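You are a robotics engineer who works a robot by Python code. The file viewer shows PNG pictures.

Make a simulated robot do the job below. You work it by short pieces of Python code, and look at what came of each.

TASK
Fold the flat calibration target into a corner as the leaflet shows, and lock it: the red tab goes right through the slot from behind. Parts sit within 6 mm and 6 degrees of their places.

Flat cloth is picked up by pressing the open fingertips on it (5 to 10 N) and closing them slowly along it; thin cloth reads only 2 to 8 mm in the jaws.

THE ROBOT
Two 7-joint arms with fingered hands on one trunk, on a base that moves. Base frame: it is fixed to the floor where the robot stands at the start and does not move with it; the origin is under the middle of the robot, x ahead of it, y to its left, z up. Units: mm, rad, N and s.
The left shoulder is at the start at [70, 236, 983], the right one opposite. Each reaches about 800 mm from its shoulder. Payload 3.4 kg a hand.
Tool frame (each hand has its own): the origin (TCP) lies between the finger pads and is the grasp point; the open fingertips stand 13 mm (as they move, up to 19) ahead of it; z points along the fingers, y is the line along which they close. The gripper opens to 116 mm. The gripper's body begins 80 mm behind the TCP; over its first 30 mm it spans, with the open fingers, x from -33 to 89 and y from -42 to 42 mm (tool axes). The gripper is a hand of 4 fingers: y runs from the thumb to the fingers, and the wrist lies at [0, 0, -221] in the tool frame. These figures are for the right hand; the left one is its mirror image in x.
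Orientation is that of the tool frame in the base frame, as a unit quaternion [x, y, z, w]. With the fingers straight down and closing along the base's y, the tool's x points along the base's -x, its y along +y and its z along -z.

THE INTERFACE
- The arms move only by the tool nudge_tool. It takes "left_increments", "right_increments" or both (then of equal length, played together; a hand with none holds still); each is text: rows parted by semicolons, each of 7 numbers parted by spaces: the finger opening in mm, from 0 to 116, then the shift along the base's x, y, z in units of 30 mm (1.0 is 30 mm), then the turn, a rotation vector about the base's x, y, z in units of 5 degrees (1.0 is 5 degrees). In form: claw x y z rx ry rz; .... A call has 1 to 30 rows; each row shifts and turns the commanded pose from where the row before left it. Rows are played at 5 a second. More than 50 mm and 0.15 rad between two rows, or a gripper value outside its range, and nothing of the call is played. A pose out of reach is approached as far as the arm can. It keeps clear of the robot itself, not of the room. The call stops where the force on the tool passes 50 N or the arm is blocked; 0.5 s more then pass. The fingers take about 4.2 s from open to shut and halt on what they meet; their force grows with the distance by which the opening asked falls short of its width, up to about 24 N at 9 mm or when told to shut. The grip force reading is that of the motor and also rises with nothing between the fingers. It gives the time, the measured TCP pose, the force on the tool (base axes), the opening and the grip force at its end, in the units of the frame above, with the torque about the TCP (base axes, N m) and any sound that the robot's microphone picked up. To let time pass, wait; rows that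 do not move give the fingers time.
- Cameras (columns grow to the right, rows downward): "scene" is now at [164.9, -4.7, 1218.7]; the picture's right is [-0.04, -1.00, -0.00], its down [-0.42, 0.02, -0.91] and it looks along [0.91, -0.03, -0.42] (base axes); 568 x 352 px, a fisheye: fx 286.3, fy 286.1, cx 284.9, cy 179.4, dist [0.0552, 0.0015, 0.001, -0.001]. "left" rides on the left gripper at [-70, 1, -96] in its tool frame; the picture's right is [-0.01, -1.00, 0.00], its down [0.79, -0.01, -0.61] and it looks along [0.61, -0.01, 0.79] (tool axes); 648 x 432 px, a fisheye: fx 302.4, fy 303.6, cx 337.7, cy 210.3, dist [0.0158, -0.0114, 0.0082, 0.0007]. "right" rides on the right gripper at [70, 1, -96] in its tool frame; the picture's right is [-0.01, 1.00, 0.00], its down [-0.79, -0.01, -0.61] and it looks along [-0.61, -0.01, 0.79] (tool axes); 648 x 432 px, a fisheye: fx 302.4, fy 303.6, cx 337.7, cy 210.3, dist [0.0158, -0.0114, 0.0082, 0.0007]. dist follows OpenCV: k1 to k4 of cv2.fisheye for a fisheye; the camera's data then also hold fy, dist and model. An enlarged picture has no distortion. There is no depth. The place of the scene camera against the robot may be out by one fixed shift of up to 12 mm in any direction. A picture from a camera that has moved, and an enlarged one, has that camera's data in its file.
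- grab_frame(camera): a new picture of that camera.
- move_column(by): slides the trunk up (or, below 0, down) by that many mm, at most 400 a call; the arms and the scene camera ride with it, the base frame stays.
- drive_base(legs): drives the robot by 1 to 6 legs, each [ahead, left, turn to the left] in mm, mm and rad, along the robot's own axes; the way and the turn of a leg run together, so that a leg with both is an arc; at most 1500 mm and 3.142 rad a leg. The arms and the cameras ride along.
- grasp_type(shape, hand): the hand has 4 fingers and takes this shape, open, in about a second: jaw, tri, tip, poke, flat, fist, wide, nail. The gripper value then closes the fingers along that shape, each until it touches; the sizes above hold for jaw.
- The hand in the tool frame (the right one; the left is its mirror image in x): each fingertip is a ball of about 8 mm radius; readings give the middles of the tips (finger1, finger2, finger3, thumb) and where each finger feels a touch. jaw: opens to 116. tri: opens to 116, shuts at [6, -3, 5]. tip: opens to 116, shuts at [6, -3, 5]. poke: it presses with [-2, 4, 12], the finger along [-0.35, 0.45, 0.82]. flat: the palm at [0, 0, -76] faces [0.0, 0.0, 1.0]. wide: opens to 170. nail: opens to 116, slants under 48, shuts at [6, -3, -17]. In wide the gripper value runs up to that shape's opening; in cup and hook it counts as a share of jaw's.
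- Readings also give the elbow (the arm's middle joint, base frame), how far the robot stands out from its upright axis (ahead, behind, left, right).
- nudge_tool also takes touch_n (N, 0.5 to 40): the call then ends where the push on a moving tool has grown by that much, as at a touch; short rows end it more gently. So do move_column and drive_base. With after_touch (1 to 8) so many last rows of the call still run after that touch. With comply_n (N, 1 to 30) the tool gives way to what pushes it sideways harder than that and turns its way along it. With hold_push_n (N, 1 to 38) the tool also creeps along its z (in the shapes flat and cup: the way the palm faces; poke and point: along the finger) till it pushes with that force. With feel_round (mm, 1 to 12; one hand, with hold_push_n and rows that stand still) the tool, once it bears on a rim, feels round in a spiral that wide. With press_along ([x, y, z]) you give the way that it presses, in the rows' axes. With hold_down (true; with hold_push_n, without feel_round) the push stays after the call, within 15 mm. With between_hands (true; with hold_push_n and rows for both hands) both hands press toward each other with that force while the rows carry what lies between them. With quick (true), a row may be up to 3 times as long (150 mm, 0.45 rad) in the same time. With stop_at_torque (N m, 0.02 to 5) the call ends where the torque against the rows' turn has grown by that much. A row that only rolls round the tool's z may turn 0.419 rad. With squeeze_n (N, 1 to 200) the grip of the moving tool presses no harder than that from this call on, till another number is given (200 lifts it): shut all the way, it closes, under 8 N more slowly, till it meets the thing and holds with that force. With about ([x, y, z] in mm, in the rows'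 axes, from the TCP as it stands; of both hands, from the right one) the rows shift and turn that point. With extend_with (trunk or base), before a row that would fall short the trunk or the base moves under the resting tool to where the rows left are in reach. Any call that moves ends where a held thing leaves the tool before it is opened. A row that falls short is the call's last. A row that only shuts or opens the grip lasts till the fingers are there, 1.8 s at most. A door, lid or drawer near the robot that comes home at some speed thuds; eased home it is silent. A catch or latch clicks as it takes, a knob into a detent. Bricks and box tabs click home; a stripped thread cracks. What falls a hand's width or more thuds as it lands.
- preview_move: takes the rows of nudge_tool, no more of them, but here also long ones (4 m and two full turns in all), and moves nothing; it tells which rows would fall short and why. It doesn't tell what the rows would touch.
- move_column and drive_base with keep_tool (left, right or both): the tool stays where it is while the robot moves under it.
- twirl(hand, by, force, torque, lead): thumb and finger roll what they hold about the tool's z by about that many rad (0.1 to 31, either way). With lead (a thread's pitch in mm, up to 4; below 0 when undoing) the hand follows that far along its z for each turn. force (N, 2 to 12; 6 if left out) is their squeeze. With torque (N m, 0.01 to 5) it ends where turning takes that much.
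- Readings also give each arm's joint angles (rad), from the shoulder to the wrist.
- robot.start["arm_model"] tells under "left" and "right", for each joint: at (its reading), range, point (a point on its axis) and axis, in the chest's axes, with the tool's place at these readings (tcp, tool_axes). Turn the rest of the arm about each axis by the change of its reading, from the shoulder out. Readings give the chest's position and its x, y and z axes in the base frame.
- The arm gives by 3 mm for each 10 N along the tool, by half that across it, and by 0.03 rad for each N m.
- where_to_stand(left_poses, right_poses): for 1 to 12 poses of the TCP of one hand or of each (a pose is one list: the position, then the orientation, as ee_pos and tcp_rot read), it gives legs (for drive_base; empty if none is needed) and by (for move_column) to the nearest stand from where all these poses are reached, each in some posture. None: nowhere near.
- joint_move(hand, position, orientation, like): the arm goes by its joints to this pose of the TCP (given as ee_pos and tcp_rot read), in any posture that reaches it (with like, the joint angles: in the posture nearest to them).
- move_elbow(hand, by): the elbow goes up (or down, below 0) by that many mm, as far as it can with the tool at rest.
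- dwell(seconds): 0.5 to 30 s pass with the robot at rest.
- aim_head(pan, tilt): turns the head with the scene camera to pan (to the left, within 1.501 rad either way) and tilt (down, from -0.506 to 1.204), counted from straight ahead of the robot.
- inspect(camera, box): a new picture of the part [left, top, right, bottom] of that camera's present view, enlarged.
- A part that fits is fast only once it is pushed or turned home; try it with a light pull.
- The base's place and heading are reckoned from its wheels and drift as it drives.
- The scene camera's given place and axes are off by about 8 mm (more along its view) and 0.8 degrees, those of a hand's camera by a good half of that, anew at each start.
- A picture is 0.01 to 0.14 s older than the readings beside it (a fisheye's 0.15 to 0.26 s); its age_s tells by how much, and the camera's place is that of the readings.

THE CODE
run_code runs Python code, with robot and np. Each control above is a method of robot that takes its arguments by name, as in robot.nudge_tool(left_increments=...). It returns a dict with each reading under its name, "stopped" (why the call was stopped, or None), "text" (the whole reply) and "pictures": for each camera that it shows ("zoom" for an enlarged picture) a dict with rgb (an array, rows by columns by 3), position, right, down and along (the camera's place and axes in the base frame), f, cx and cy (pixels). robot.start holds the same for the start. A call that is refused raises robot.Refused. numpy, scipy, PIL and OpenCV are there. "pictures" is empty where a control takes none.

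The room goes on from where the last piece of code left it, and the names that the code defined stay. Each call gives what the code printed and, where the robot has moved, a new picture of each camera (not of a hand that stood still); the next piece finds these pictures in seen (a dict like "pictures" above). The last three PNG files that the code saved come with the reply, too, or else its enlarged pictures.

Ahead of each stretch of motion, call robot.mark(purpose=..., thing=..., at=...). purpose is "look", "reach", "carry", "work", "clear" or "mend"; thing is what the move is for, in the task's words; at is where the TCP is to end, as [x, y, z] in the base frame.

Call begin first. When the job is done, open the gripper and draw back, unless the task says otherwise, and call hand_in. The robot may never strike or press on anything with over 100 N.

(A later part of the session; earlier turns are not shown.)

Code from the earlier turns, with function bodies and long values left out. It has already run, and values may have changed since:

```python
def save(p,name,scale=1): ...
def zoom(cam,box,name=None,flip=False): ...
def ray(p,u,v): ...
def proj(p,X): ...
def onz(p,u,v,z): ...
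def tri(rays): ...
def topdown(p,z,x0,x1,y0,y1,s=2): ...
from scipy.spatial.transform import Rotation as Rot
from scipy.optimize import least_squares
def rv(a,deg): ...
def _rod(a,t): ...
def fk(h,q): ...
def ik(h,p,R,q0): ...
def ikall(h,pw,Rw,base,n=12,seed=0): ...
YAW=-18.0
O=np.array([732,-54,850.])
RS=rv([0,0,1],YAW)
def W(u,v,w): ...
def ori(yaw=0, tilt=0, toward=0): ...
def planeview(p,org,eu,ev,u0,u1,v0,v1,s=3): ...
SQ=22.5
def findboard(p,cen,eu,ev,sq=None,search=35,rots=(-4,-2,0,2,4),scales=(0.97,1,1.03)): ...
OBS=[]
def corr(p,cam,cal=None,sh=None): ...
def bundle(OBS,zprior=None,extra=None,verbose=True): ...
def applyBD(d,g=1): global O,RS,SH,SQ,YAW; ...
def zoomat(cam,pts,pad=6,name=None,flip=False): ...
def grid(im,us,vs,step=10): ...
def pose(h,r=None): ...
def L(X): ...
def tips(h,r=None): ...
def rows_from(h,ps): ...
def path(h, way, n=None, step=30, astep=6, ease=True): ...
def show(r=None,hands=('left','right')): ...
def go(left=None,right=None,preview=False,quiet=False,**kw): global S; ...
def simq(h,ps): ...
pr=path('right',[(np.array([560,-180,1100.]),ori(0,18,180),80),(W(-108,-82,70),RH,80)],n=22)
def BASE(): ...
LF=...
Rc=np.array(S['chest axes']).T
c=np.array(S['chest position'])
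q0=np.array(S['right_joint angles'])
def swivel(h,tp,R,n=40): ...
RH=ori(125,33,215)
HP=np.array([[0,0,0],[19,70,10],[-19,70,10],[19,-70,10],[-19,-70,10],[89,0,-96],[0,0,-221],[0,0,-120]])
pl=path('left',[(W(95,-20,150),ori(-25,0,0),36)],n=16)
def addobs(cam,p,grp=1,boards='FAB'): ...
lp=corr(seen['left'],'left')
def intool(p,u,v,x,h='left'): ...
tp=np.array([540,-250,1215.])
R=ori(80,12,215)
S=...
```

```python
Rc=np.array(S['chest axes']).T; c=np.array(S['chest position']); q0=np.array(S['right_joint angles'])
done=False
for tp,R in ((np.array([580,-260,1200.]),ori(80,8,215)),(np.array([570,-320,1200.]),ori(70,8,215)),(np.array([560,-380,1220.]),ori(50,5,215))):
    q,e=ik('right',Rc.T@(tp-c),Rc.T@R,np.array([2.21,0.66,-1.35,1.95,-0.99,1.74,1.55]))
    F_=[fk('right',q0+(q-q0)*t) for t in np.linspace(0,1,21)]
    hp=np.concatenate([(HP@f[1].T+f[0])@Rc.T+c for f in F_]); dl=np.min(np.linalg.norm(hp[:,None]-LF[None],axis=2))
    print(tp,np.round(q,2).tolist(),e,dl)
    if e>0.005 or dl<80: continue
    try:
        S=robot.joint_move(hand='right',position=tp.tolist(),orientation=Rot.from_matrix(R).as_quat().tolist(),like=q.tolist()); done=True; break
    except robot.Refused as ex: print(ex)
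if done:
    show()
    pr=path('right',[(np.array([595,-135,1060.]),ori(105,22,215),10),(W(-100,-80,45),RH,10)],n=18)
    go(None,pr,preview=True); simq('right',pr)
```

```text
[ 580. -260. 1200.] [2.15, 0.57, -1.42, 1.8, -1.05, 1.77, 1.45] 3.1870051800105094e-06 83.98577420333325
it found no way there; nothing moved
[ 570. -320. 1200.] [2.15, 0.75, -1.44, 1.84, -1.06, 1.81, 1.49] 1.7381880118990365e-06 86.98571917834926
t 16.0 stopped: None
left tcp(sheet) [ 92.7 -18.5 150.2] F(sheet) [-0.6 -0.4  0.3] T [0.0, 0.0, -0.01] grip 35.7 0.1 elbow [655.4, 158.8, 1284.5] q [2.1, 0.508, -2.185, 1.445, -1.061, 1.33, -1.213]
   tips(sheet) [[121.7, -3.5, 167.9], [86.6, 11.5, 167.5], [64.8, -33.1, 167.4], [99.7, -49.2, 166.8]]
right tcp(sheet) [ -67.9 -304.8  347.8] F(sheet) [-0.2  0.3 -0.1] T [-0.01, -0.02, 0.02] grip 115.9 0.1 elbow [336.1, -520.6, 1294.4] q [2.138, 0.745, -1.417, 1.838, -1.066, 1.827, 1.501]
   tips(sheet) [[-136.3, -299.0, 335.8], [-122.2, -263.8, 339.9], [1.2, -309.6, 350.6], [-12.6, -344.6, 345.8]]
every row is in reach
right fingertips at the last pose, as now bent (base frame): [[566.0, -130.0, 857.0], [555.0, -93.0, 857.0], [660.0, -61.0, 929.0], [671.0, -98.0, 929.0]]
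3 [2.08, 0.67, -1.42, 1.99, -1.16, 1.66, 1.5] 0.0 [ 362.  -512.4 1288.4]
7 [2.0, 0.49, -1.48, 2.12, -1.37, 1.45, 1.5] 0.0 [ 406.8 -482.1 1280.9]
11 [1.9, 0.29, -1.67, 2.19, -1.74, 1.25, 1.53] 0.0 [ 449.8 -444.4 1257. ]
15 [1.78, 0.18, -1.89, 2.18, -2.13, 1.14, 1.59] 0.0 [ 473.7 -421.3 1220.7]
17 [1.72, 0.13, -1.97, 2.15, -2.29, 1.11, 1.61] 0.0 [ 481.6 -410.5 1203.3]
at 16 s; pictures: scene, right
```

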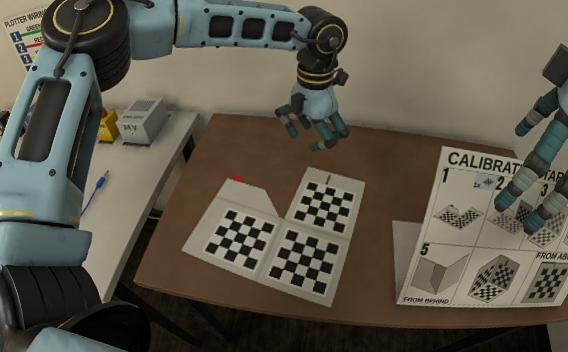

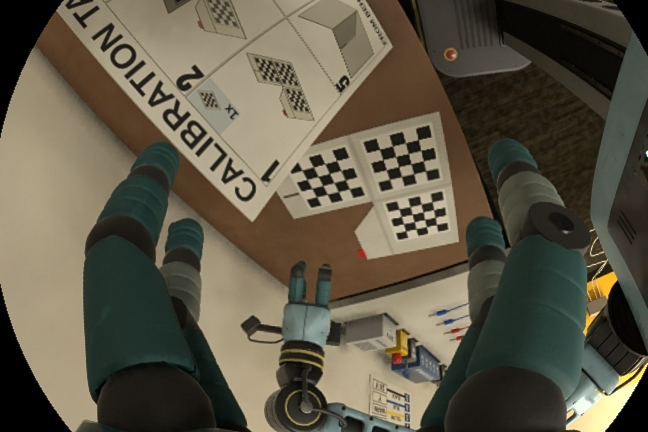

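```python
addobs('right',zoom('right',[275,100,470,270]))
pr=path('right',[(np.array([595,-135,1060.]),ori(105,22,215),14),(W(-100,-80,40),RH,14)],n=22)
go(None,pr); print(S['right_fingertips'])
addobs('right',robot.grab_frame(camera='right')['pictures']['right'])
BD=bundle(OBS); applyBD(BD); print(O,YAW)
zz=zoomat('right',tips('left'),pad=25,name='a.png')
```

```text
right F 0.97 16 | right A 0.94 16 | right B 0.97 16 | 
t 21.4 stopped: None
left tcp(sheet) [ 93.2 -16.4 150.4] F(sheet) [-0.8  0.1  1. ] T [0.01, 0.01, -0.03] grip 35.7 0.1 elbow [655.4, 158.8, 1284.5] q [2.1, 0.508, -2.187, 1.445, -1.061, 1.33, -1.213]
   tips(sheet) [[122.1, -1.4, 168.1], [87.1, 13.6, 167.6], [65.2, -31.0, 167.5], [100.2, -47.1, 167.0]]
right tcp(sheet) [-99.8 -79.6  41. ] F(sheet) [ 0.2  0.2 -0.2] T [0.01, 0.0, -0.02] grip 14.6 0.0 elbow [479.8, -408.8, 1205.0] q [1.728, 0.124, -1.986, 2.157, -2.3, 1.105, 1.621]
   tips(sheet) [[-96.7, -100.9, 29.1], [-118.4, -70.6, 30.4], [-98.8, -55.5, 46.3], [-77.1, -86.6, 45.3]]
   right joints allow a turn about the tool's z of [2.269, -2.094]
right miss [0.2 0.4 1. ] [-0.2 -0.2 -0. ]
[[19.2, 14.7, 4.8], [-18.1, 14.2, 3.3], [-19.1, -15.2, 3.5], [18.8, -14.5, 4.5]]
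right F 0.73 11 | right A 0.41 6 | right B 0.42 3 | 
rms 0.5538426492581952
z 855.02 +- 2.46
sq 21.97 +- 0.04
dA 141.9 +- 0.25
dB 141.87 +- 0.25
aA -0.0 +- 0.08
aB 0.05 +- 0.08
sh [2.05 0.56 5.51] +- [2.5  3.91 3.51]
scene [-0.6  -0.8  -7.5  -0.08 -0.05 -0.32] +- [3.86 2.54 2.86 0.08 0.17 0.12]
left [ 4.07  3.85  0.51 -0.5   0.06  0.72] +- [1.42 1.83 2.07 0.11 0.14 0.16]
right [ 0.3  -1.77  8.18  0.1   0.2   0.19] +- [0.91 1.28 2.2  0.07 0.13 0.14]
pose {0: array([ 637.95, -102.12,  -18.42]), 1: array([ 636.18, -100.91,  -18.57])} +- {0: array([1.16, 1.39, 0.19]), 1: array([0.9 , 1.05, 0.18])}
[729.3 -54.6 855. ] -18.56735292602994
Traceback (most recent call last):
  File "code22", line 7, in <module>
    zz=zoomat('right',tips('left'),pad=25,name='a.png')
  File "code13", line 11, in zoomat
    return corr(zoom(cam,box,name,flip),cam)
                ~~~~^^^^^^^^^^^^^^^^^^^
  File "code2", line 3, in zoom
    r=robot.inspect(camera=cam,box=box); z=r['pictures']['zoom']
Refused: -3 is not a number from 0 to 648
at 21 s; pictures: scene, right, 046_zoom.png
```

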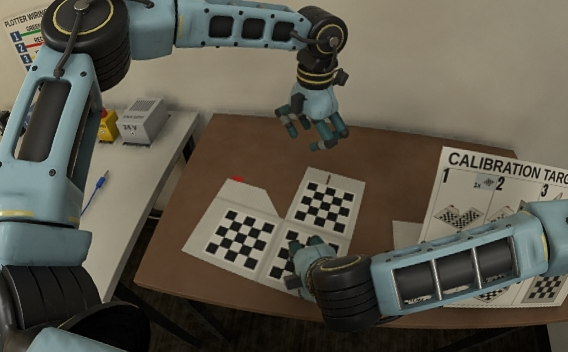

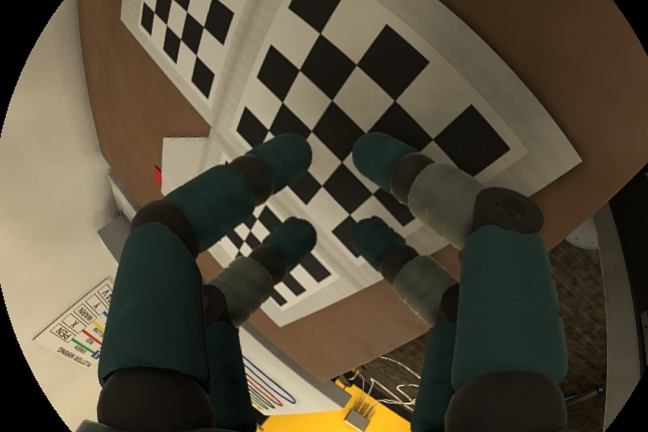

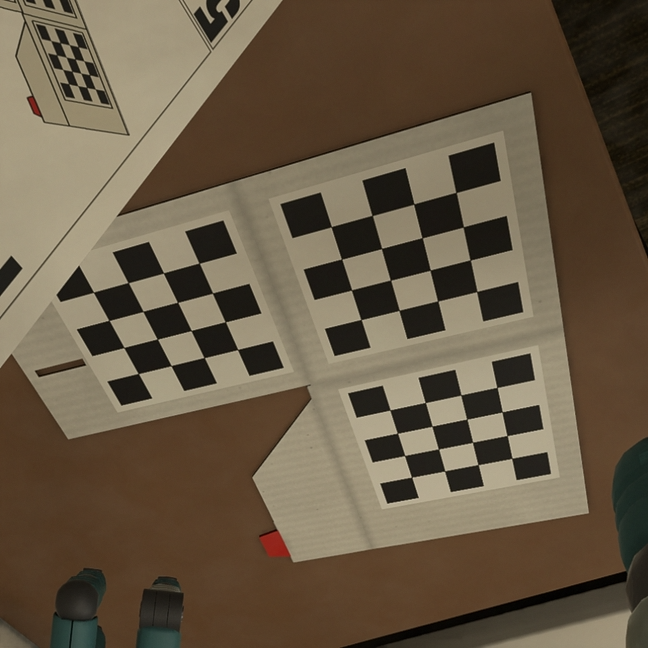

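```python
robot.mark(purpose='work',thing='hold down the floor panel of the calibration target',at=W(-100,-78,19).tolist())
p,R=pose('right')
go(None,[(p+[0,0,-4*i],R,14) for i in range(1,7)],touch_n=2.5)
print(tips('right'))
p,R=pose('right')
go(None,[(p,R,14)]*6,hold_push_n=12,press_along=[0,0,-1],hold_down=True)
print(tips('right'),S['right_fingertips'])
```

```text
t 23.4 stopped: stopped in row 6 (right hand): the force on the tool changed by as much as was asked; the commanded pose now lies on the row's line, as far along as the tool got
left tcp(sheet) [ 94.1 -12.9 147.4] F(sheet) [ 0.9 -0.1  0.2] T [-0.01, 0.01, 0.03] grip 35.7 0.1 elbow [655.4, 158.8, 1284.5] q [2.1, 0.508, -2.187, 1.445, -1.061, 1.33, -1.213]
   tips(sheet) [[123.0, 2.3, 165.1], [87.9, 17.2, 164.6], [66.2, -27.5, 164.5], [101.2, -43.5, 164.0]]
right tcp(sheet) [-99.6 -78.3  16.4] F(sheet) [-0.4 -0.   0.6] T [-0.02, 0.0, 0.0] grip 14.4 0.1 elbow [482.3, -404.3, 1188.0] q [1.677, 0.108, -2.023, 2.126, -2.361, 1.096, 1.637]
   tips(sheet) [[-95.5, -99.4, 4.3], [-118.3, -69.3, 5.8], [-98.7, -54.2, 21.7], [-76.9, -85.2, 20.6]]
   right_touch [[17.8, 15.7, 14.1], [-18.9, 16.4, 14.2], None, None]
   right joints allow a turn about the tool's z of [2.094, -1.92]
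   stopped in row 6 (right hand) the force on the tool changed by as much as was asked; the commanded pose now lies on the row's line, as far along as the tool got
right miss [-0.9 -1.6  2.3] [0. 0. 0.]
[[ 607.1 -118.4  859.3]
 [ 595.1  -82.7  860.8]
 [ 618.5  -74.6  876.7]
 [ 629.3 -110.9  875.6]]
t 25.2 stopped: None
left tcp(sheet) [ 94.1 -14.7 147.5] F(sheet) [-0.1 -0.6 -0.4] T [0.02, 0.01, 0.04] grip 35.7 0.1 elbow [655.4, 158.8, 1284.5] q [2.098, 0.506, -2.187, 1.442, -1.061, 1.33, -1.215]
   tips(sheet) [[122.9, 0.5, 165.2], [87.8, 15.4, 164.7], [66.1, -29.3, 164.6], [101.2, -45.3, 164.1]]
right tcp(sheet) [-100.3  -76.9   14.1] F(sheet) [-1.6 -1.2 14.5] T [0.02, 0.07, 0.03] grip 13.8 0.1 elbow [482.8, -405.0, 1185.4] q [1.67, 0.11, -2.028, 2.122, -2.37, 1.093, 1.635]
   tips(sheet) [[-96.1, -97.2, 3.4], [-118.1, -67.1, 3.5], [-99.4, -52.8, 19.4], [-77.5, -83.8, 18.3]]
   left_mean force [-0.18, 0.01, -0.04]
   right_mean force [-1.49, -0.45, 9.05]
   right_still pressing with 12
   right_touch [[19.5, 12.7, 12.7], [-18.9, 13.6, 12.2], None, None]
   right joints allow a turn about the tool's z of [2.094, -1.92]
right miss [-0.7  1.4 -2.3] [0.2 0.  0. ]
[[ 607.2 -116.2  858.4]
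 [ 596.   -80.6  858.5]
 [ 618.2  -73.1  874.4]
 [ 629.1 -109.4  873.3]] [[19.0, 12.8, 4.5], [-18.3, 13.2, 4.0], [-19.1, -15.2, 3.5], [18.8, -14.5, 4.5]]
at 25 s; pictures: scene, right
```

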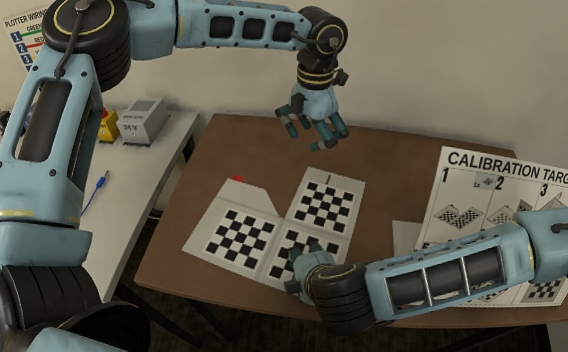

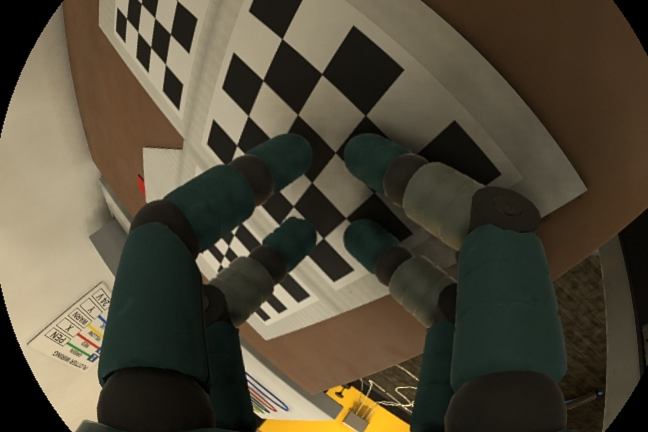

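```python
BD=bundle(OBS,zprior=(851,0.5)); applyBD(BD); print(O,YAW)
# keep track of the commanded pose (readings are noisy)
CMD={h:pose(h) for h in ('left','right')}
meas=pose
def pose(h,r=None): return CMD[h] if r is None else meas(h,r)
_go=go
def go(left=None,right=None,preview=False,quiet=False,**kw):
    r=_go(left,right,preview=preview,quiet=True,**kw)
    if preview: return
    for h,ps in (('left',left),('right',right)):
        if not ps: continue
        pm,Rm=meas(h); pt,Rt=ps[-1][:2]
        if not quiet: print(h,'miss',L(pm)-L(pt),np.degrees(Rot.from_matrix(Rm@Rt.T).as_rotvec()))
        if r['stopped'] or 'hold_push_n' in kw or 'comply_n' in kw:
            same=Rot.from_matrix(Rm@Rt.T).magnitude()<0.012
            CMD[h]=(pm,Rt if same else Rm)
        else: CMD[h]=(np.array(pt,float),Rt)
    if not quiet: show()
    return r
def resync(h,k=0.5):
    CMD[h]=(CMD[h][0]*(1-k)+meas(h)[0]*k,CMD[h][1])
RA=ori(-90,6,0)
robot.mark(purpose='reach',thing='far edge of the slot wall',at=W(154,-30,-4).tolist())
pl=path('left',[(W(145,-28,60),ori(-80,4,0),36),(W(154,-30,10),RA,36)],n=14)
go(pl,preview=True)
```

```text
rms 0.5563643955255392
z 851.16 +- 0.5
sq 21.99 +- 0.04
dA 141.99 +- 0.24
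dB 141.96 +- 0.25
aA 0.01 +- 0.08
aB 0.05 +- 0.08
sh [2.59 1.4  2.5 ] +- [2.48 3.89 2.87]
scene [-0.96 -0.38 -7.1  -0.07 -0.02 -0.31] +- [3.88 2.49 2.83 0.08 0.17 0.12]
left [ 2.87  1.76  3.28 -0.47  0.04  0.74] +- [1.2  1.23 1.17 0.11 0.14 0.16]
right [ 1.25 -3.45 11.44  0.1   0.19  0.21] +- [0.71 0.74 0.89 0.07 0.12 0.14]
pose {0: array([ 638.93, -101.22,  -18.44]), 1: array([636.93, -99.86, -18.59])} +- {0: array([0.98, 1.27, 0.19]), 1: array([0.76, 0.82, 0.17])}
[730.  -53.6 851.2] -18.594884568273326
every row is in reach
left fingertips at the last pose, as now bent (base frame): [[886.0, -158.0, 875.0], [898.0, -122.0, 875.0], [851.0, -106.0, 880.0], [839.0, -142.0, 880.0]]
at 25 s; pictures: scene
```

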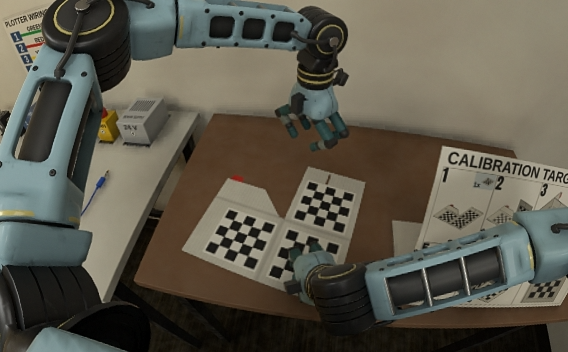

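```python
go(pl)
zz=zoomat('left',tips('left'),pad=40,name='a.png')
zz=zoomat('scene',tips('left'),pad=14,name='b.png')
```

```text
left miss [-0.2 -0.  -0.2] [-0.1  0.   0. ]
t 28.5 stopped: None
left tcp(sheet) [153.8 -30.    9.8] F(sheet) [-0.3 -0.1  0.1] T [-0.01, 0.0, 0.02] grip 35.9 0.0 elbow [672.6, 63.1, 1158.4] q [1.576, 0.201, -2.037, 0.717, -1.154, 1.365, -2.634]
   tips(sheet) [[181.4, -49.7, 24.8], [180.0, -11.6, 24.3], [130.6, -10.8, 29.4], [130.8, -49.3, 29.1]]
right tcp(sheet) [-98.7 -78.7  22.1] F(sheet) [ 1.2  2.4 11.9] T [0.01, 0.0, 0.03] grip 14.7 0.0 elbow [482.3, -407.9, 1190.3] q [1.674, 0.112, -2.023, 2.128, -2.368, 1.098, 1.637]
   tips(sheet) [[-95.4, -99.8, 10.0], [-117.9, -68.8, 10.1], [-97.8, -54.7, 27.5], [-75.9, -85.6, 26.3]]
   right_still pressing with 12
   right_touch [[17.8, 15.9, 14.4], [-19.0, 16.1, 14.0], None, None]
   left joints allow a turn about the tool's z of [0.349, -5.76]
at 28 s; pictures: scene, left, a.png, b.png
```

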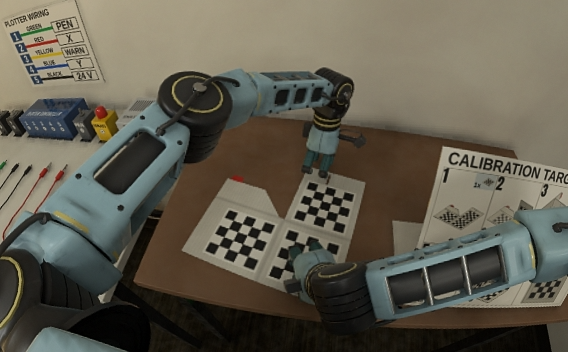

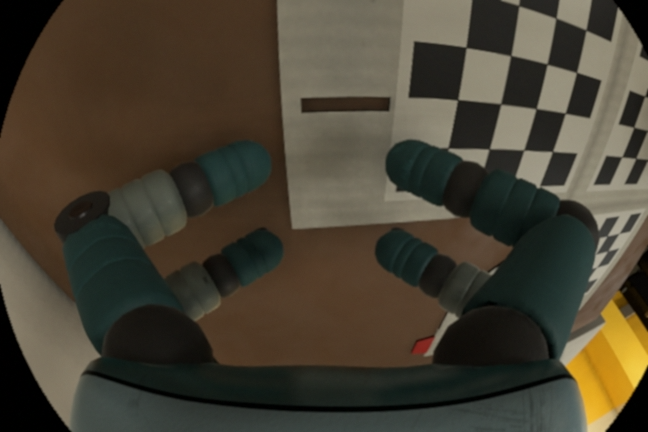

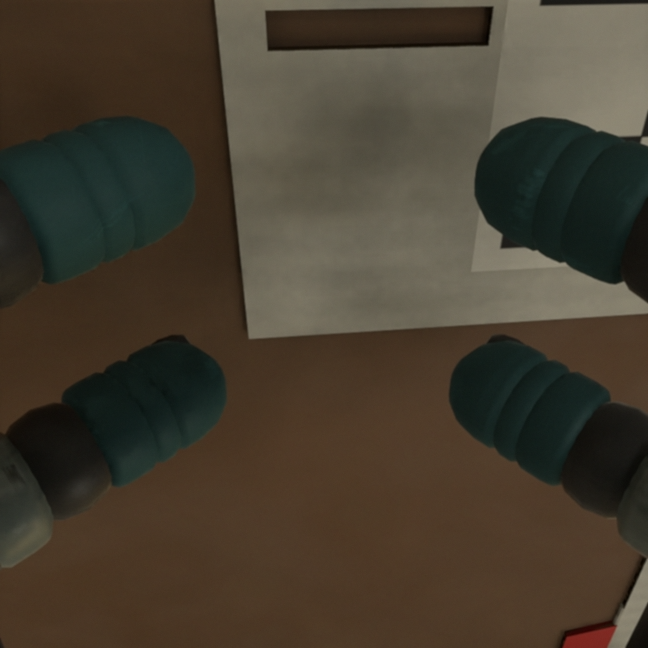

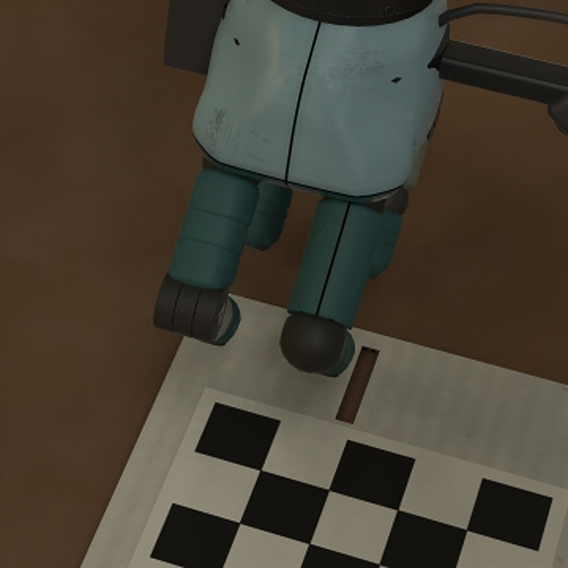

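```python
zz=zoomat('left',tips('left')[1:2],pad=45,name='a.png')
lp=corr(seen['left'],'left')
print('edge',L(onz(lp,292,229,O[2])),L(onz(lp,281,100,O[2])))
p,R=pose('left')
go([(p+[0,0,-3*i],R,36) for i in range(1,4)]+[(p+[0,0,-9-1.5*i],R,36) for i in range(1,9)],touch_n=2)
print(S['left_fingertips'])
zb=zoomat('left',tips('left')[1:2],pad=45,name='b.png')
```

```text
edge [170.3  -7.7   0. ] [169.3 -66.4   0. ]
left miss [0.9 0.2 5. ] [-0.1 -0.2  0. ]
t 31.0 stopped: stopped in row 10 (left hand): the force on the tool changed by as much as was asked; the commanded pose now lies on the row's line, as far along as the tool got
left tcp(sheet) [154.9 -29.8  -6. ] F(sheet) [-0.4 -0.4  0.4] T [-0.01, -0.02, 0.01] grip 35.8 0.1 elbow [670.1, 62.2, 1150.6] q [1.541, 0.187, -2.039, 0.682, -1.161, 1.344, -2.646]
   tips(sheet) [[182.4, -49.5, 9.0], [181.1, -11.4, 8.5], [131.6, -10.6, 13.6], [131.9, -49.1, 13.2]]
right tcp(sheet) [-98.8 -78.8  22. ] F(sheet) [ 1.9  1.6 11.8] T [0.06, -0.01, 0.03] grip 15.2 0.0 elbow [483.3, -406.5, 1189.6] q [1.674, 0.112, -2.023, 2.128, -2.368, 1.096, 1.635]
   tips(sheet) [[-96.4, -100.4, 10.2], [-118.0, -68.8, 10.0], [-97.9, -54.7, 27.4], [-76.0, -85.7, 26.2]]
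   right_still pressing with 12
   right_touch [[19.8, 16.3, 14.4], [-17.9, 16.1, 13.9], None, None]
   left joints allow a turn about the tool's z of [0.349, -5.76]
   stopped in row 10 (left hand) the force on the tool changed by as much as was asked; the commanded pose now lies on the row's line, as far along as the tool got
[[-19.7, 25.9, -17.7], [18.4, 24.6, -17.1], [19.2, -25.1, -17.1], [-19.3, -24.8, -16.7]]
at 31 s; pictures: scene, left, a.png, b.png
```

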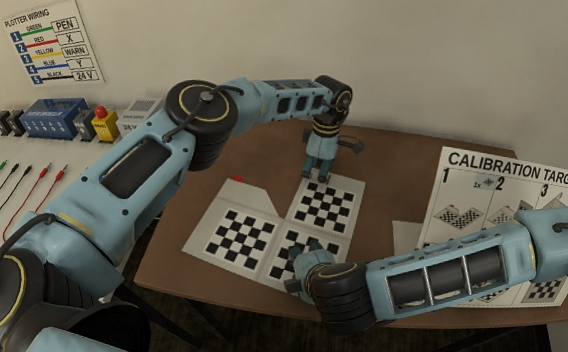

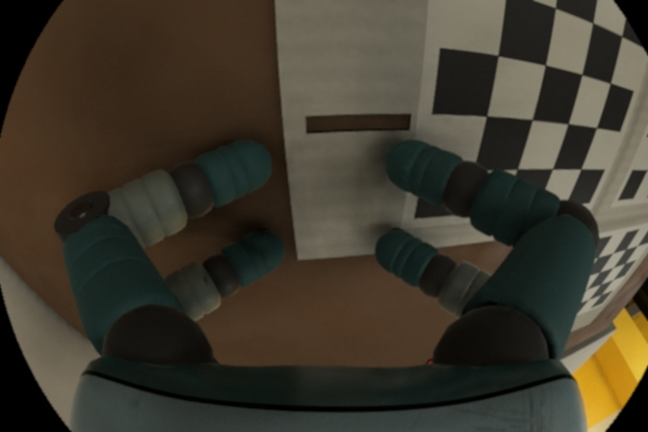

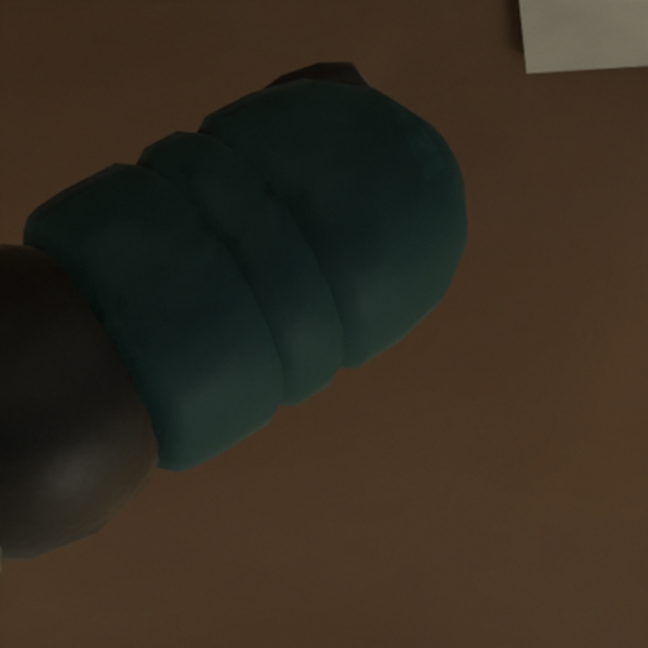

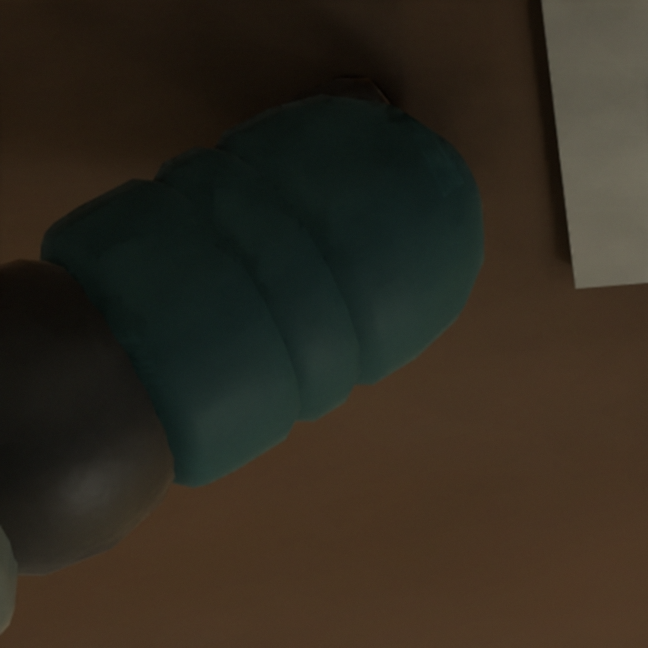

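```python
addobs('left',seen['left'],boards='A')
robot.mark(purpose='work',thing='fold up the slot wall',at=W(-90,-30,150).tolist())
p,R=pose('left'); U_=RS[:,0]; V_=RS[:,1]; Z_=RS[:,2]
go([(p-U_*d-0.3*Z_,R,36) for d in (2,4,6,8,9,10,11,12,13,14,15)],touch_n=4)
print(S['left_fingertips'])
zb=zoomat('left',tips('left')[:2],pad=45,name='b.png')
```

```text
left A 0.59 12 | 
left miss [ 4.3 -1.1  0.7] [-0.1 -0.2  0. ]
t 33.5 stopped: stopped in row 10 (left hand): the force on the tool changed by as much as was asked; the commanded pose now lies on the row's line, as far along as the tool got
left tcp(sheet) [144.1 -30.9  -5.6] F(sheet) [ 1.  -0.9  0.7] T [-0.02, 0.0, 0.05] grip 36.0 0.0 elbow [676.8, 73.5, 1158.0] q [1.573, 0.246, -2.046, 0.819, -1.176, 1.316, -2.581]
   tips(sheet) [[172.2, -49.6, 9.4], [171.8, -11.7, 9.3], [120.9, -11.7, 14.0], [121.2, -50.2, 13.6]]
right tcp(sheet) [-99.1 -79.   22.1] F(sheet) [ 0.1  1.8 11.2] T [-0.01, 0.01, -0.02] grip 14.4 0.0 elbow [484.2, -407.2, 1187.7] q [1.674, 0.112, -2.023, 2.128, -2.367, 1.1, 1.637]
   tips(sheet) [[-96.8, -101.3, 10.1], [-118.3, -69.1, 10.1], [-98.2, -55.0, 27.5], [-76.3, -85.9, 26.3]]
   left_touch [[-19.1, 23.4, -8.4], None, None, None]
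   right_still pressing with 12
   right_touch [[17.6, 15.9, 13.8], [-19.1, 16.3, 14.7], None, None]
   left joints allow a turn about the tool's z of [0.349, -5.585]
   stopped in row 10 (left hand) the force on the tool changed by as much as was asked; the commanded pose now lies on the row's line, as far along as the tool got
[[-18.7, 26.4, -17.7], [19.2, 26.0, -17.6], [19.2, -25.1, -17.1], [-19.3, -24.8, -16.7]]
at 33 s; pictures: scene, left, b.png
```

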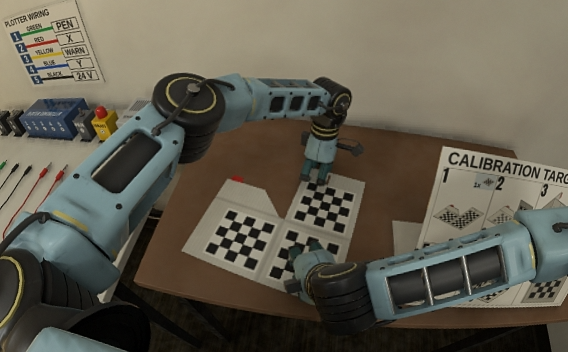

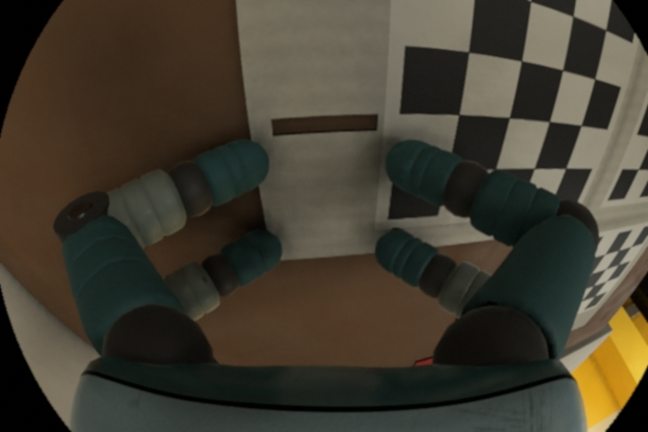

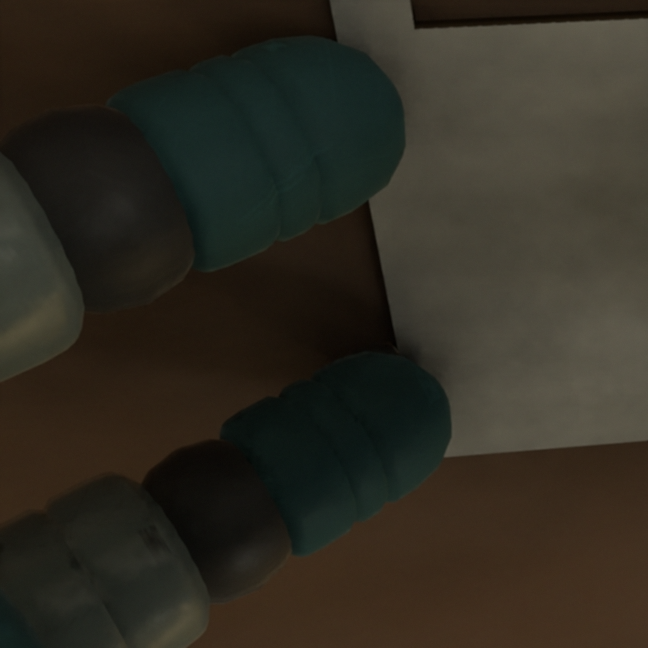

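```python
p,R=pose('left'); pA0=p.copy()
def arcA(th,r=170,th0=0,p0=None):
    a,b=np.radians(th),np.radians(th0); return p0+r*((np.cos(a)-np.cos(b))*U_+(np.sin(a)-np.sin(b))*Z_)
d=-(U_*np.cos(0.1)+Z_*np.sin(0.1))
go([(arcA(t,p0=p),R,36) for t in (0,0,0,0,0.5,1.5,3,5,8,11,14,17,20)],hold_push_n=4,press_along=d.tolist())
print(S['left_fingertips'])
zb=zoomat('left',tips('left')[:2],pad=45,name='b.png')
```

```text
left miss [ 0.7  2.3 -0.2] [-0.1 -0.2  0. ]
t 36.7 stopped: None
left tcp(sheet) [134.6 -28.6  52.3] F(sheet) [0.1 0.  0.5] T [0.02, 0.02, 0.02] grip 35.5 0.0 elbow [677.1, 96.8, 1194.3] q [1.702, 0.328, -2.018, 0.991, -1.173, 1.389, -2.503]
   tips(sheet) [[160.4, -46.8, 66.9], [161.8, -10.0, 66.9], [111.4, -9.4, 71.9], [111.7, -47.9, 71.5]]
right tcp(sheet) [-99.4 -79.6  22.7] F(sheet) [-1.5  0.6 11.5] T [-0.02, 0.04, -0.02] grip 14.9 0.0 elbow [481.0, -406.8, 1187.8] q [1.674, 0.112, -2.023, 2.128, -2.365, 1.098, 1.635]
   tips(sheet) [[-97.1, -102.0, 10.7], [-118.6, -69.7, 10.7], [-98.5, -55.6, 28.1], [-76.6, -86.5, 26.9]]
   right_still pressing with 12
   right_touch [[19.0, 16.2, 13.5], [-18.3, 16.4, 14.4], None, None]
   left joints allow a turn about the tool's z of [0.524, -5.585]
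[[-18.2, 24.2, -17.1], [18.6, 25.6, -17.3], [19.2, -25.1, -17.1], [-19.3, -24.8, -16.7]]
at 37 s; pictures: scene, left, b.png
```

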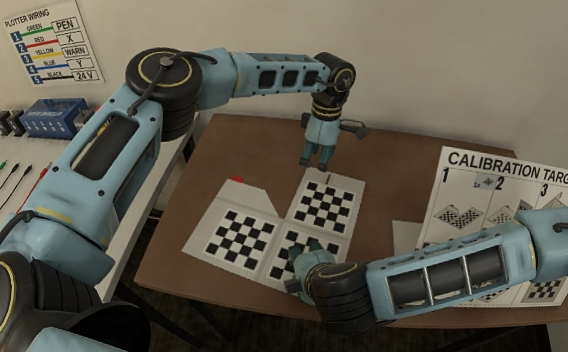

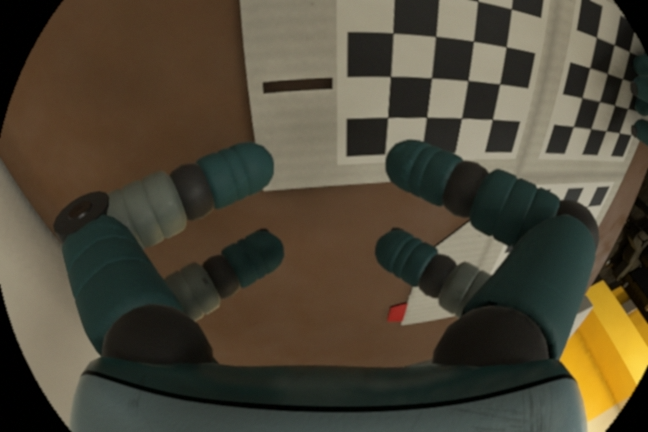

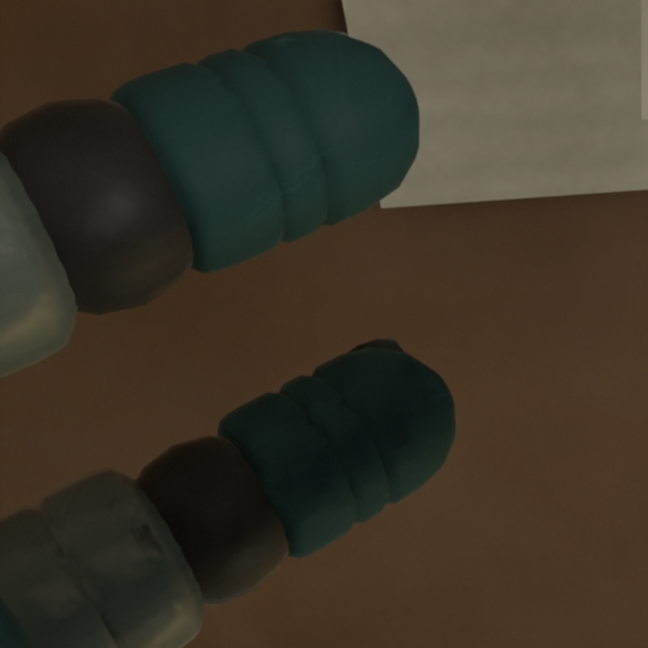

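```python
def panel(k,ang):
    a=np.radians(ang); U,V,Z=RS.T
    if k=='F': return W(-73.5,-73.5,0),U,V
    if k=='A': e=U*np.cos(a)+Z*np.sin(a); return O+68.5*e-73.5*V,e,V
    if k=='B': e=V*np.cos(a)+Z*np.sin(a); return O+68.5*e-73.5*U,U,e
def fitstate(pics,aA=0,aB=0,apply=False,search=12,boards='FAB'):
    global O,RS,YAW,U_,V_,Z_
    ob=[]
    for p in pics:
        for k,a in (('F',0),('A',aA),('B',aB)):
            if k not in boards: continue
            best=None
            for aa in np.atleast_1d(a):
                mx,o=findboard(p,*panel(k,aa),search=search,rots=(-3,0,3),scales=(1,))
                if best is None or (mx>best[0]): best=(mx,o,aa)
            print(k,round(best[0],2),len(best[1]),best[2],end=' | ')
            if len(best[1])>=3: ob.append((p,k,best[1],best[2]))
    a0={k:a for _,k,_,a in ob}
    def res(x):
        R=rv([0,0,1],YAW+x[2]); o0=O+RS@[x[0],x[1],0]; r=[]
        for p,k,o,_ in ob:
            i,j=o[:,0]*SQ,o[:,1]*SQ
            if k=='F': P_=np.c_[i-73.5,j-73.5,0*i]
            if k=='A': a=np.radians(x[3]); P_=np.c_[(i+68.5)*np.cos(a),j-73.5,(i+68.5)*np.sin(a)]
            if k=='B': a=np.radians(x[4]); P_=np.c_[i-73.5,(j+68.5)*np.cos(a),(j+68.5)*np.sin(a)]
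            r.append((proj(p,P_@R.T+o0)-o[:,2:]).ravel())
        return np.r_[np.concatenate(r),0.01*(x-x0)]
    x0=np.array([0,0,0,a0.get('A',0),a0.get('B',0)],float)
    s=least_squares(res,x0,loss='soft_l1'); x=s.x
    print('\n du %.1f dv %.1f dyaw %.2f A %.1f B %.1f rms %.2f'%(*x,np.sqrt(np.mean(s.fun**2))))
    if apply:
        O=O+RS@[x[0],x[1],0]; YAW+=x[2]; RS=rv([0,0,1],YAW); U_,V_,Z_=RS.T
    return x
sz=zoomat('scene',[W(175,0,0),W(175,-150,0),W(-150,-150,0),W(-150,175,0),W(80,175,0)],name='a.png')
x=fitstate([sz],aA=[0,5,10,20])
x=fitstate([corr(seen['left'],'left')],aA=[0,5,10,20],boards='FA')
```

```text
F 0.54 3 0 | A 0.93 16 0 | B 0.96 16 0 | 
 du -0.7 dv -0.3 dyaw 0.26 A 0.7 B -0.1 rms 0.14
F 0.69 14 0 | A 0.65 12 0 | 
 du -4.5 dv -1.4 dyaw 0.16 A 0.3 B 0.0 rms 0.29
at 37 s; pictures: a.png
```

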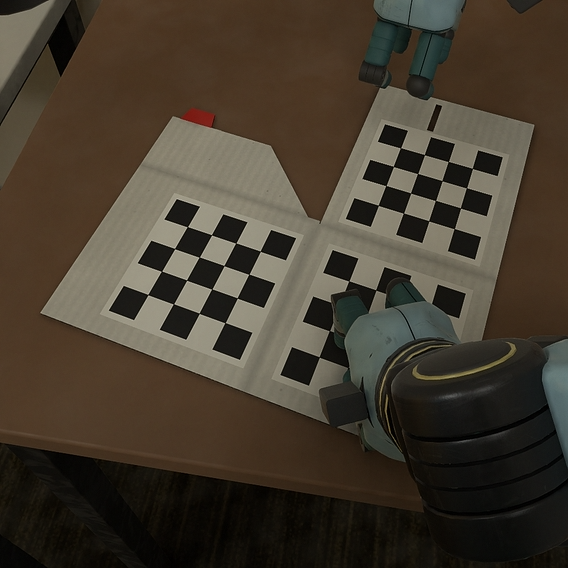

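```python
fitstate([sz],apply=True)
robot.mark(purpose='mend',thing='far edge of the slot wall',at=W(141,-33,-6).tolist())
pl=path('left',[(W(149,-33,12),RA,36),(W(150,-33,-2),RA,36)],n=7)+[(W(u,-33,w),RA,36) for u,w in ((150,-4.5),(149.5,-6),(148,-6.3),(146,-6.3),(144,-6.3),(142.5,-6.3),(141.3,-6.3))]
go(pl); print(S['left_fingertips'])
zb=zoomat('left',tips('left')[:2],pad=45,name='b.png')
```

```text
F 0.54 3 0 | A 0.93 16 0 | B 0.96 16 0 | 
 du -0.7 dv -0.3 dyaw 0.26 A 0.7 B -0.1 rms 0.14
left miss [ 2.  -1.6  1.2] [-0.2 -0.2  0.3]
t 39.8 stopped: None
left tcp(sheet) [143.3 -34.6  -5.1] F(sheet) [7.2 0.7 2.2] T [-0.07, 0.0, 0.06] grip 36.5 0.0 elbow [672.4, 76.1, 1160.9] q [1.567, 0.251, -2.023, 0.838, -1.201, 1.318, -2.559]
   tips(sheet) [[170.8, -53.9, 8.8], [171.0, -15.5, 8.3], [120.1, -15.4, 14.4], [120.3, -53.9, 14.1]]
right tcp(sheet) [-99.3 -78.9  22.6] F(sheet) [-3.2 -0.6 12.2] T [-0.08, 0.11, -0.06] grip 14.9 0.0 elbow [481.0, -406.8, 1187.8] q [1.674, 0.112, -2.021, 2.129, -2.365, 1.1, 1.635]
   tips(sheet) [[-97.0, -101.3, 10.6], [-118.4, -68.9, 10.6], [-98.2, -54.8, 27.9], [-76.5, -85.9, 26.7]]
   left_touch [[-20.3, 25.2, -7.5], [16.8, 24.2, -8.1], None, None]
   right_still pressing with 12
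   right_touch [[19.0, 16.5, 13.9], [-17.2, 15.9, 13.8], None, None]
   left joints allow a turn about the tool's z of [0.349, -5.585]
[[-19.3, 25.9, -16.5], [19.1, 26.2, -16.1], [19.2, -25.1, -17.1], [-19.3, -24.8, -16.7]]
at 40 s; pictures: scene, left, b.png
```

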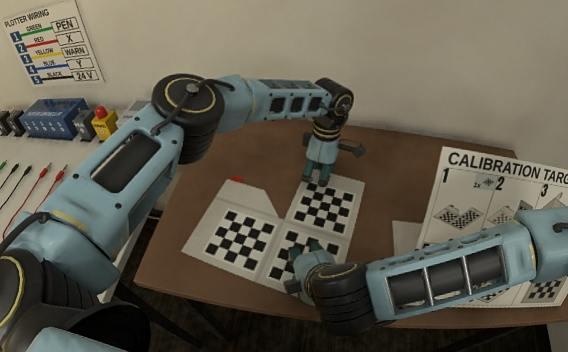

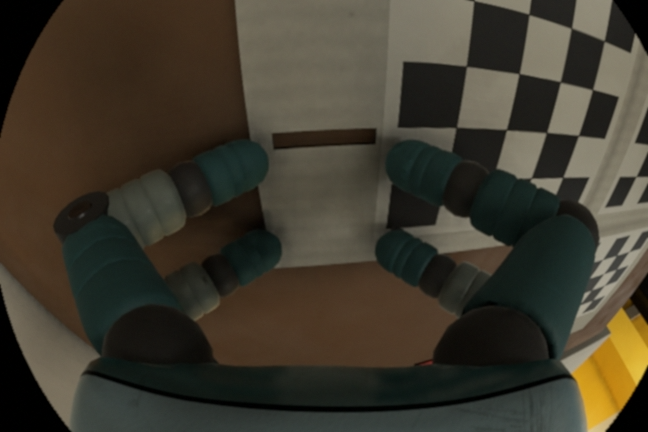

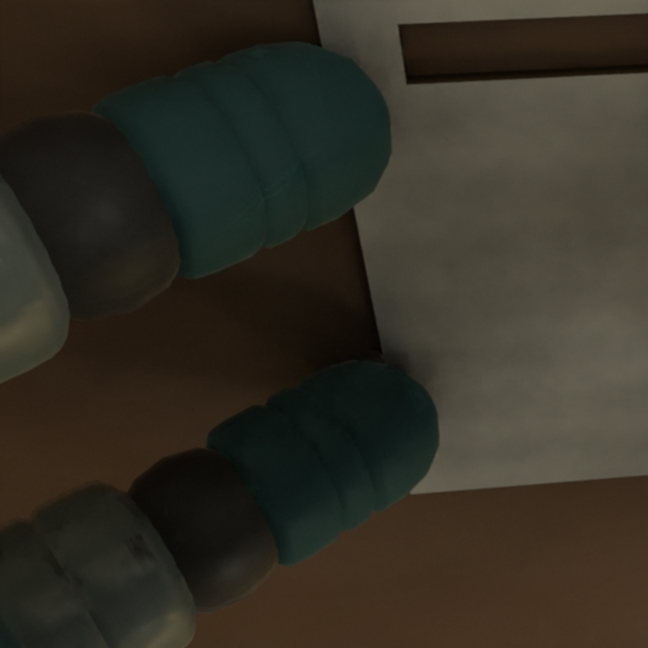

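```python
pA0=pose('left')[0].copy()
def arcA(th,dr=0):
    a=np.radians(th); e=np.cos(a)*U_+np.sin(a)*Z_
    return pA0-166.5*U_+(166.5+dr)*e
go([(arcA(t,-0.5*min(1,t/5)),RA,36) for t in (0.5,1.5,3,5,8,11,14)]); print(S['left_fingertips'])
zb=zoomat('left',tips('left')[:2],pad=45,name='b.png')
```

```text
left miss [-0.3 -2.   0.7] [-0.1 -0.2  0.3]
t 41.8 stopped: None
left tcp(sheet) [135.6 -35.   34.5] F(sheet) [4.8 0.4 0.7] T [-0.02, 0.0, 0.08] grip 35.0 0.1 elbow [677.6, 94.2, 1183.5] q [1.658, 0.312, -2.005, 0.965, -1.199, 1.368, -2.501]
   tips(sheet) [[161.8, -53.9, 48.4], [162.4, -15.4, 50.3], [112.3, -15.8, 54.1], [112.6, -54.3, 53.7]]
right tcp(sheet) [-99.5 -78.5  23.2] F(sheet) [-1.8  0.1 11.6] T [0.03, 0.15, 0.01] grip 14.8 0.0 elbow [481.0, -406.8, 1187.8] q [1.674, 0.112, -2.019, 2.129, -2.361, 1.1, 1.634]
   tips(sheet) [[-97.5, -100.0, 10.0], [-120.0, -68.9, 11.1], [-98.5, -54.4, 28.6], [-76.7, -85.4, 27.3]]
   left_touch [[-20.4, 23.5, -9.0], [14.5, 23.2, -10.0], None, None]
   right_still pressing with 12
   right_touch [[18.8, 16.8, 13.7], [-18.3, 17.0, 14.3], None, None]
   left joints allow a turn about the tool's z of [0.524, -5.585]
[[-18.9, 24.7, -16.4], [19.6, 25.1, -18.4], [19.2, -25.1, -17.1], [-19.3, -24.8, -16.7]]
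at 42 s; pictures: scene, left, b.png
```

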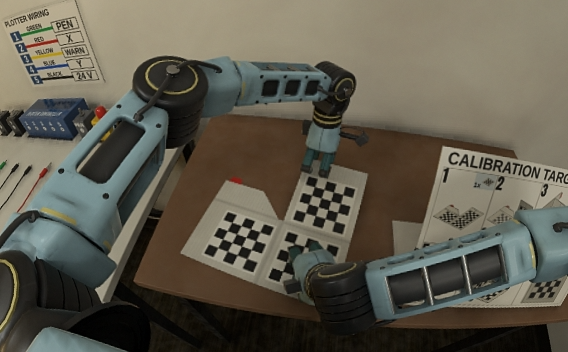

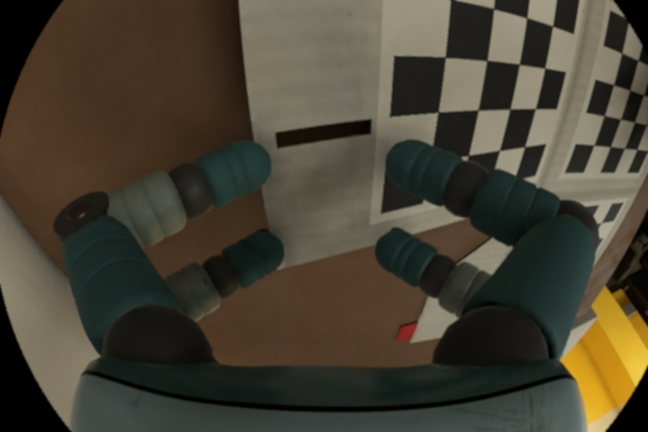

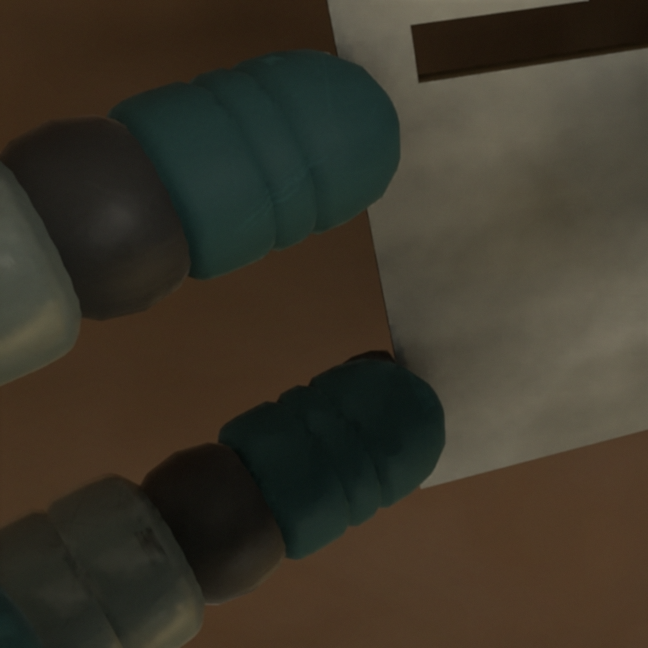

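```python
def tang(th,h='left',e1=None):
    e1=U_ if e1 is None else e1
    a=np.radians(th); F=np.array(S.get(h+'_mean force',S[h+'_force'])); print('radial %.2f tangential %.2f'%(F@(np.cos(a)*e1+np.sin(a)*Z_),F@(-np.sin(a)*e1+np.cos(a)*Z_)))
ts=(16,19,23,27,31,35,39,43,47,50)
go([(arcA(t,-0.8-1.0*(t-16)/34),RA,36) for t in ts]); tang(50)
zb=zoomat('left',tips('left')[:2],pad=45,name='b.png')
sz=zoomat('scene',[W(175,0,100),W(175,-150,100),W(-150,-150,0),W(-150,175,0),W(80,175,0)],name='a.png')
x=fitstate([sz],aA=[40,45,50,55])
```

```text
left miss [ 1.5 -1.2  2.6] [-0.4 -0.5  0.3]
t 44.2 stopped: None
left tcp(sheet) [ 82.2 -34.2 122.4] F(sheet) [6.2 0.9 6.2] T [-0.1, -0.12, 0.09] grip 35.3 0.0 elbow [675.4, 148.5, 1241.9] q [1.895, 0.504, -1.988, 1.386, -1.168, 1.44, -2.297]
   tips(sheet) [[108.4, -53.1, 136.5], [108.5, -15.5, 137.4], [58.8, -15.0, 141.8], [59.1, -53.5, 141.5]]
right tcp(sheet) [-101.2  -78.3   20.9] F(sheet) [-4.9  0.2 11.5] T [0.03, 0.16, 0.03] grip 14.8 0.0 elbow [481.0, -406.8, 1187.8] q [1.67, 0.113, -2.023, 2.126, -2.365, 1.094, 1.632]
   tips(sheet) [[-98.6, -99.2, 9.9], [-120.1, -68.5, 9.2], [-100.2, -54.2, 26.3], [-78.5, -85.3, 25.0]]
   left_touch [[-19.1, 23.6, -8.0], [17.5, 23.7, -8.3], None, None]
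   right_still pressing with 12
   right_touch [[18.4, 16.2, 13.9], [-18.1, 15.8, 13.5], None, None]
   left joints allow a turn about the tool's z of [0.698, -5.411]
radial 8.75 tangential -0.79
F 0.53 3 0 | A 0.94 16 50 | B 0.96 16 0 | 
 du -4.7 dv -0.3 dyaw 0.06 A 52.0 B -0.1 rms 0.23
at 44 s; pictures: scene, left, b.png, a.png
```

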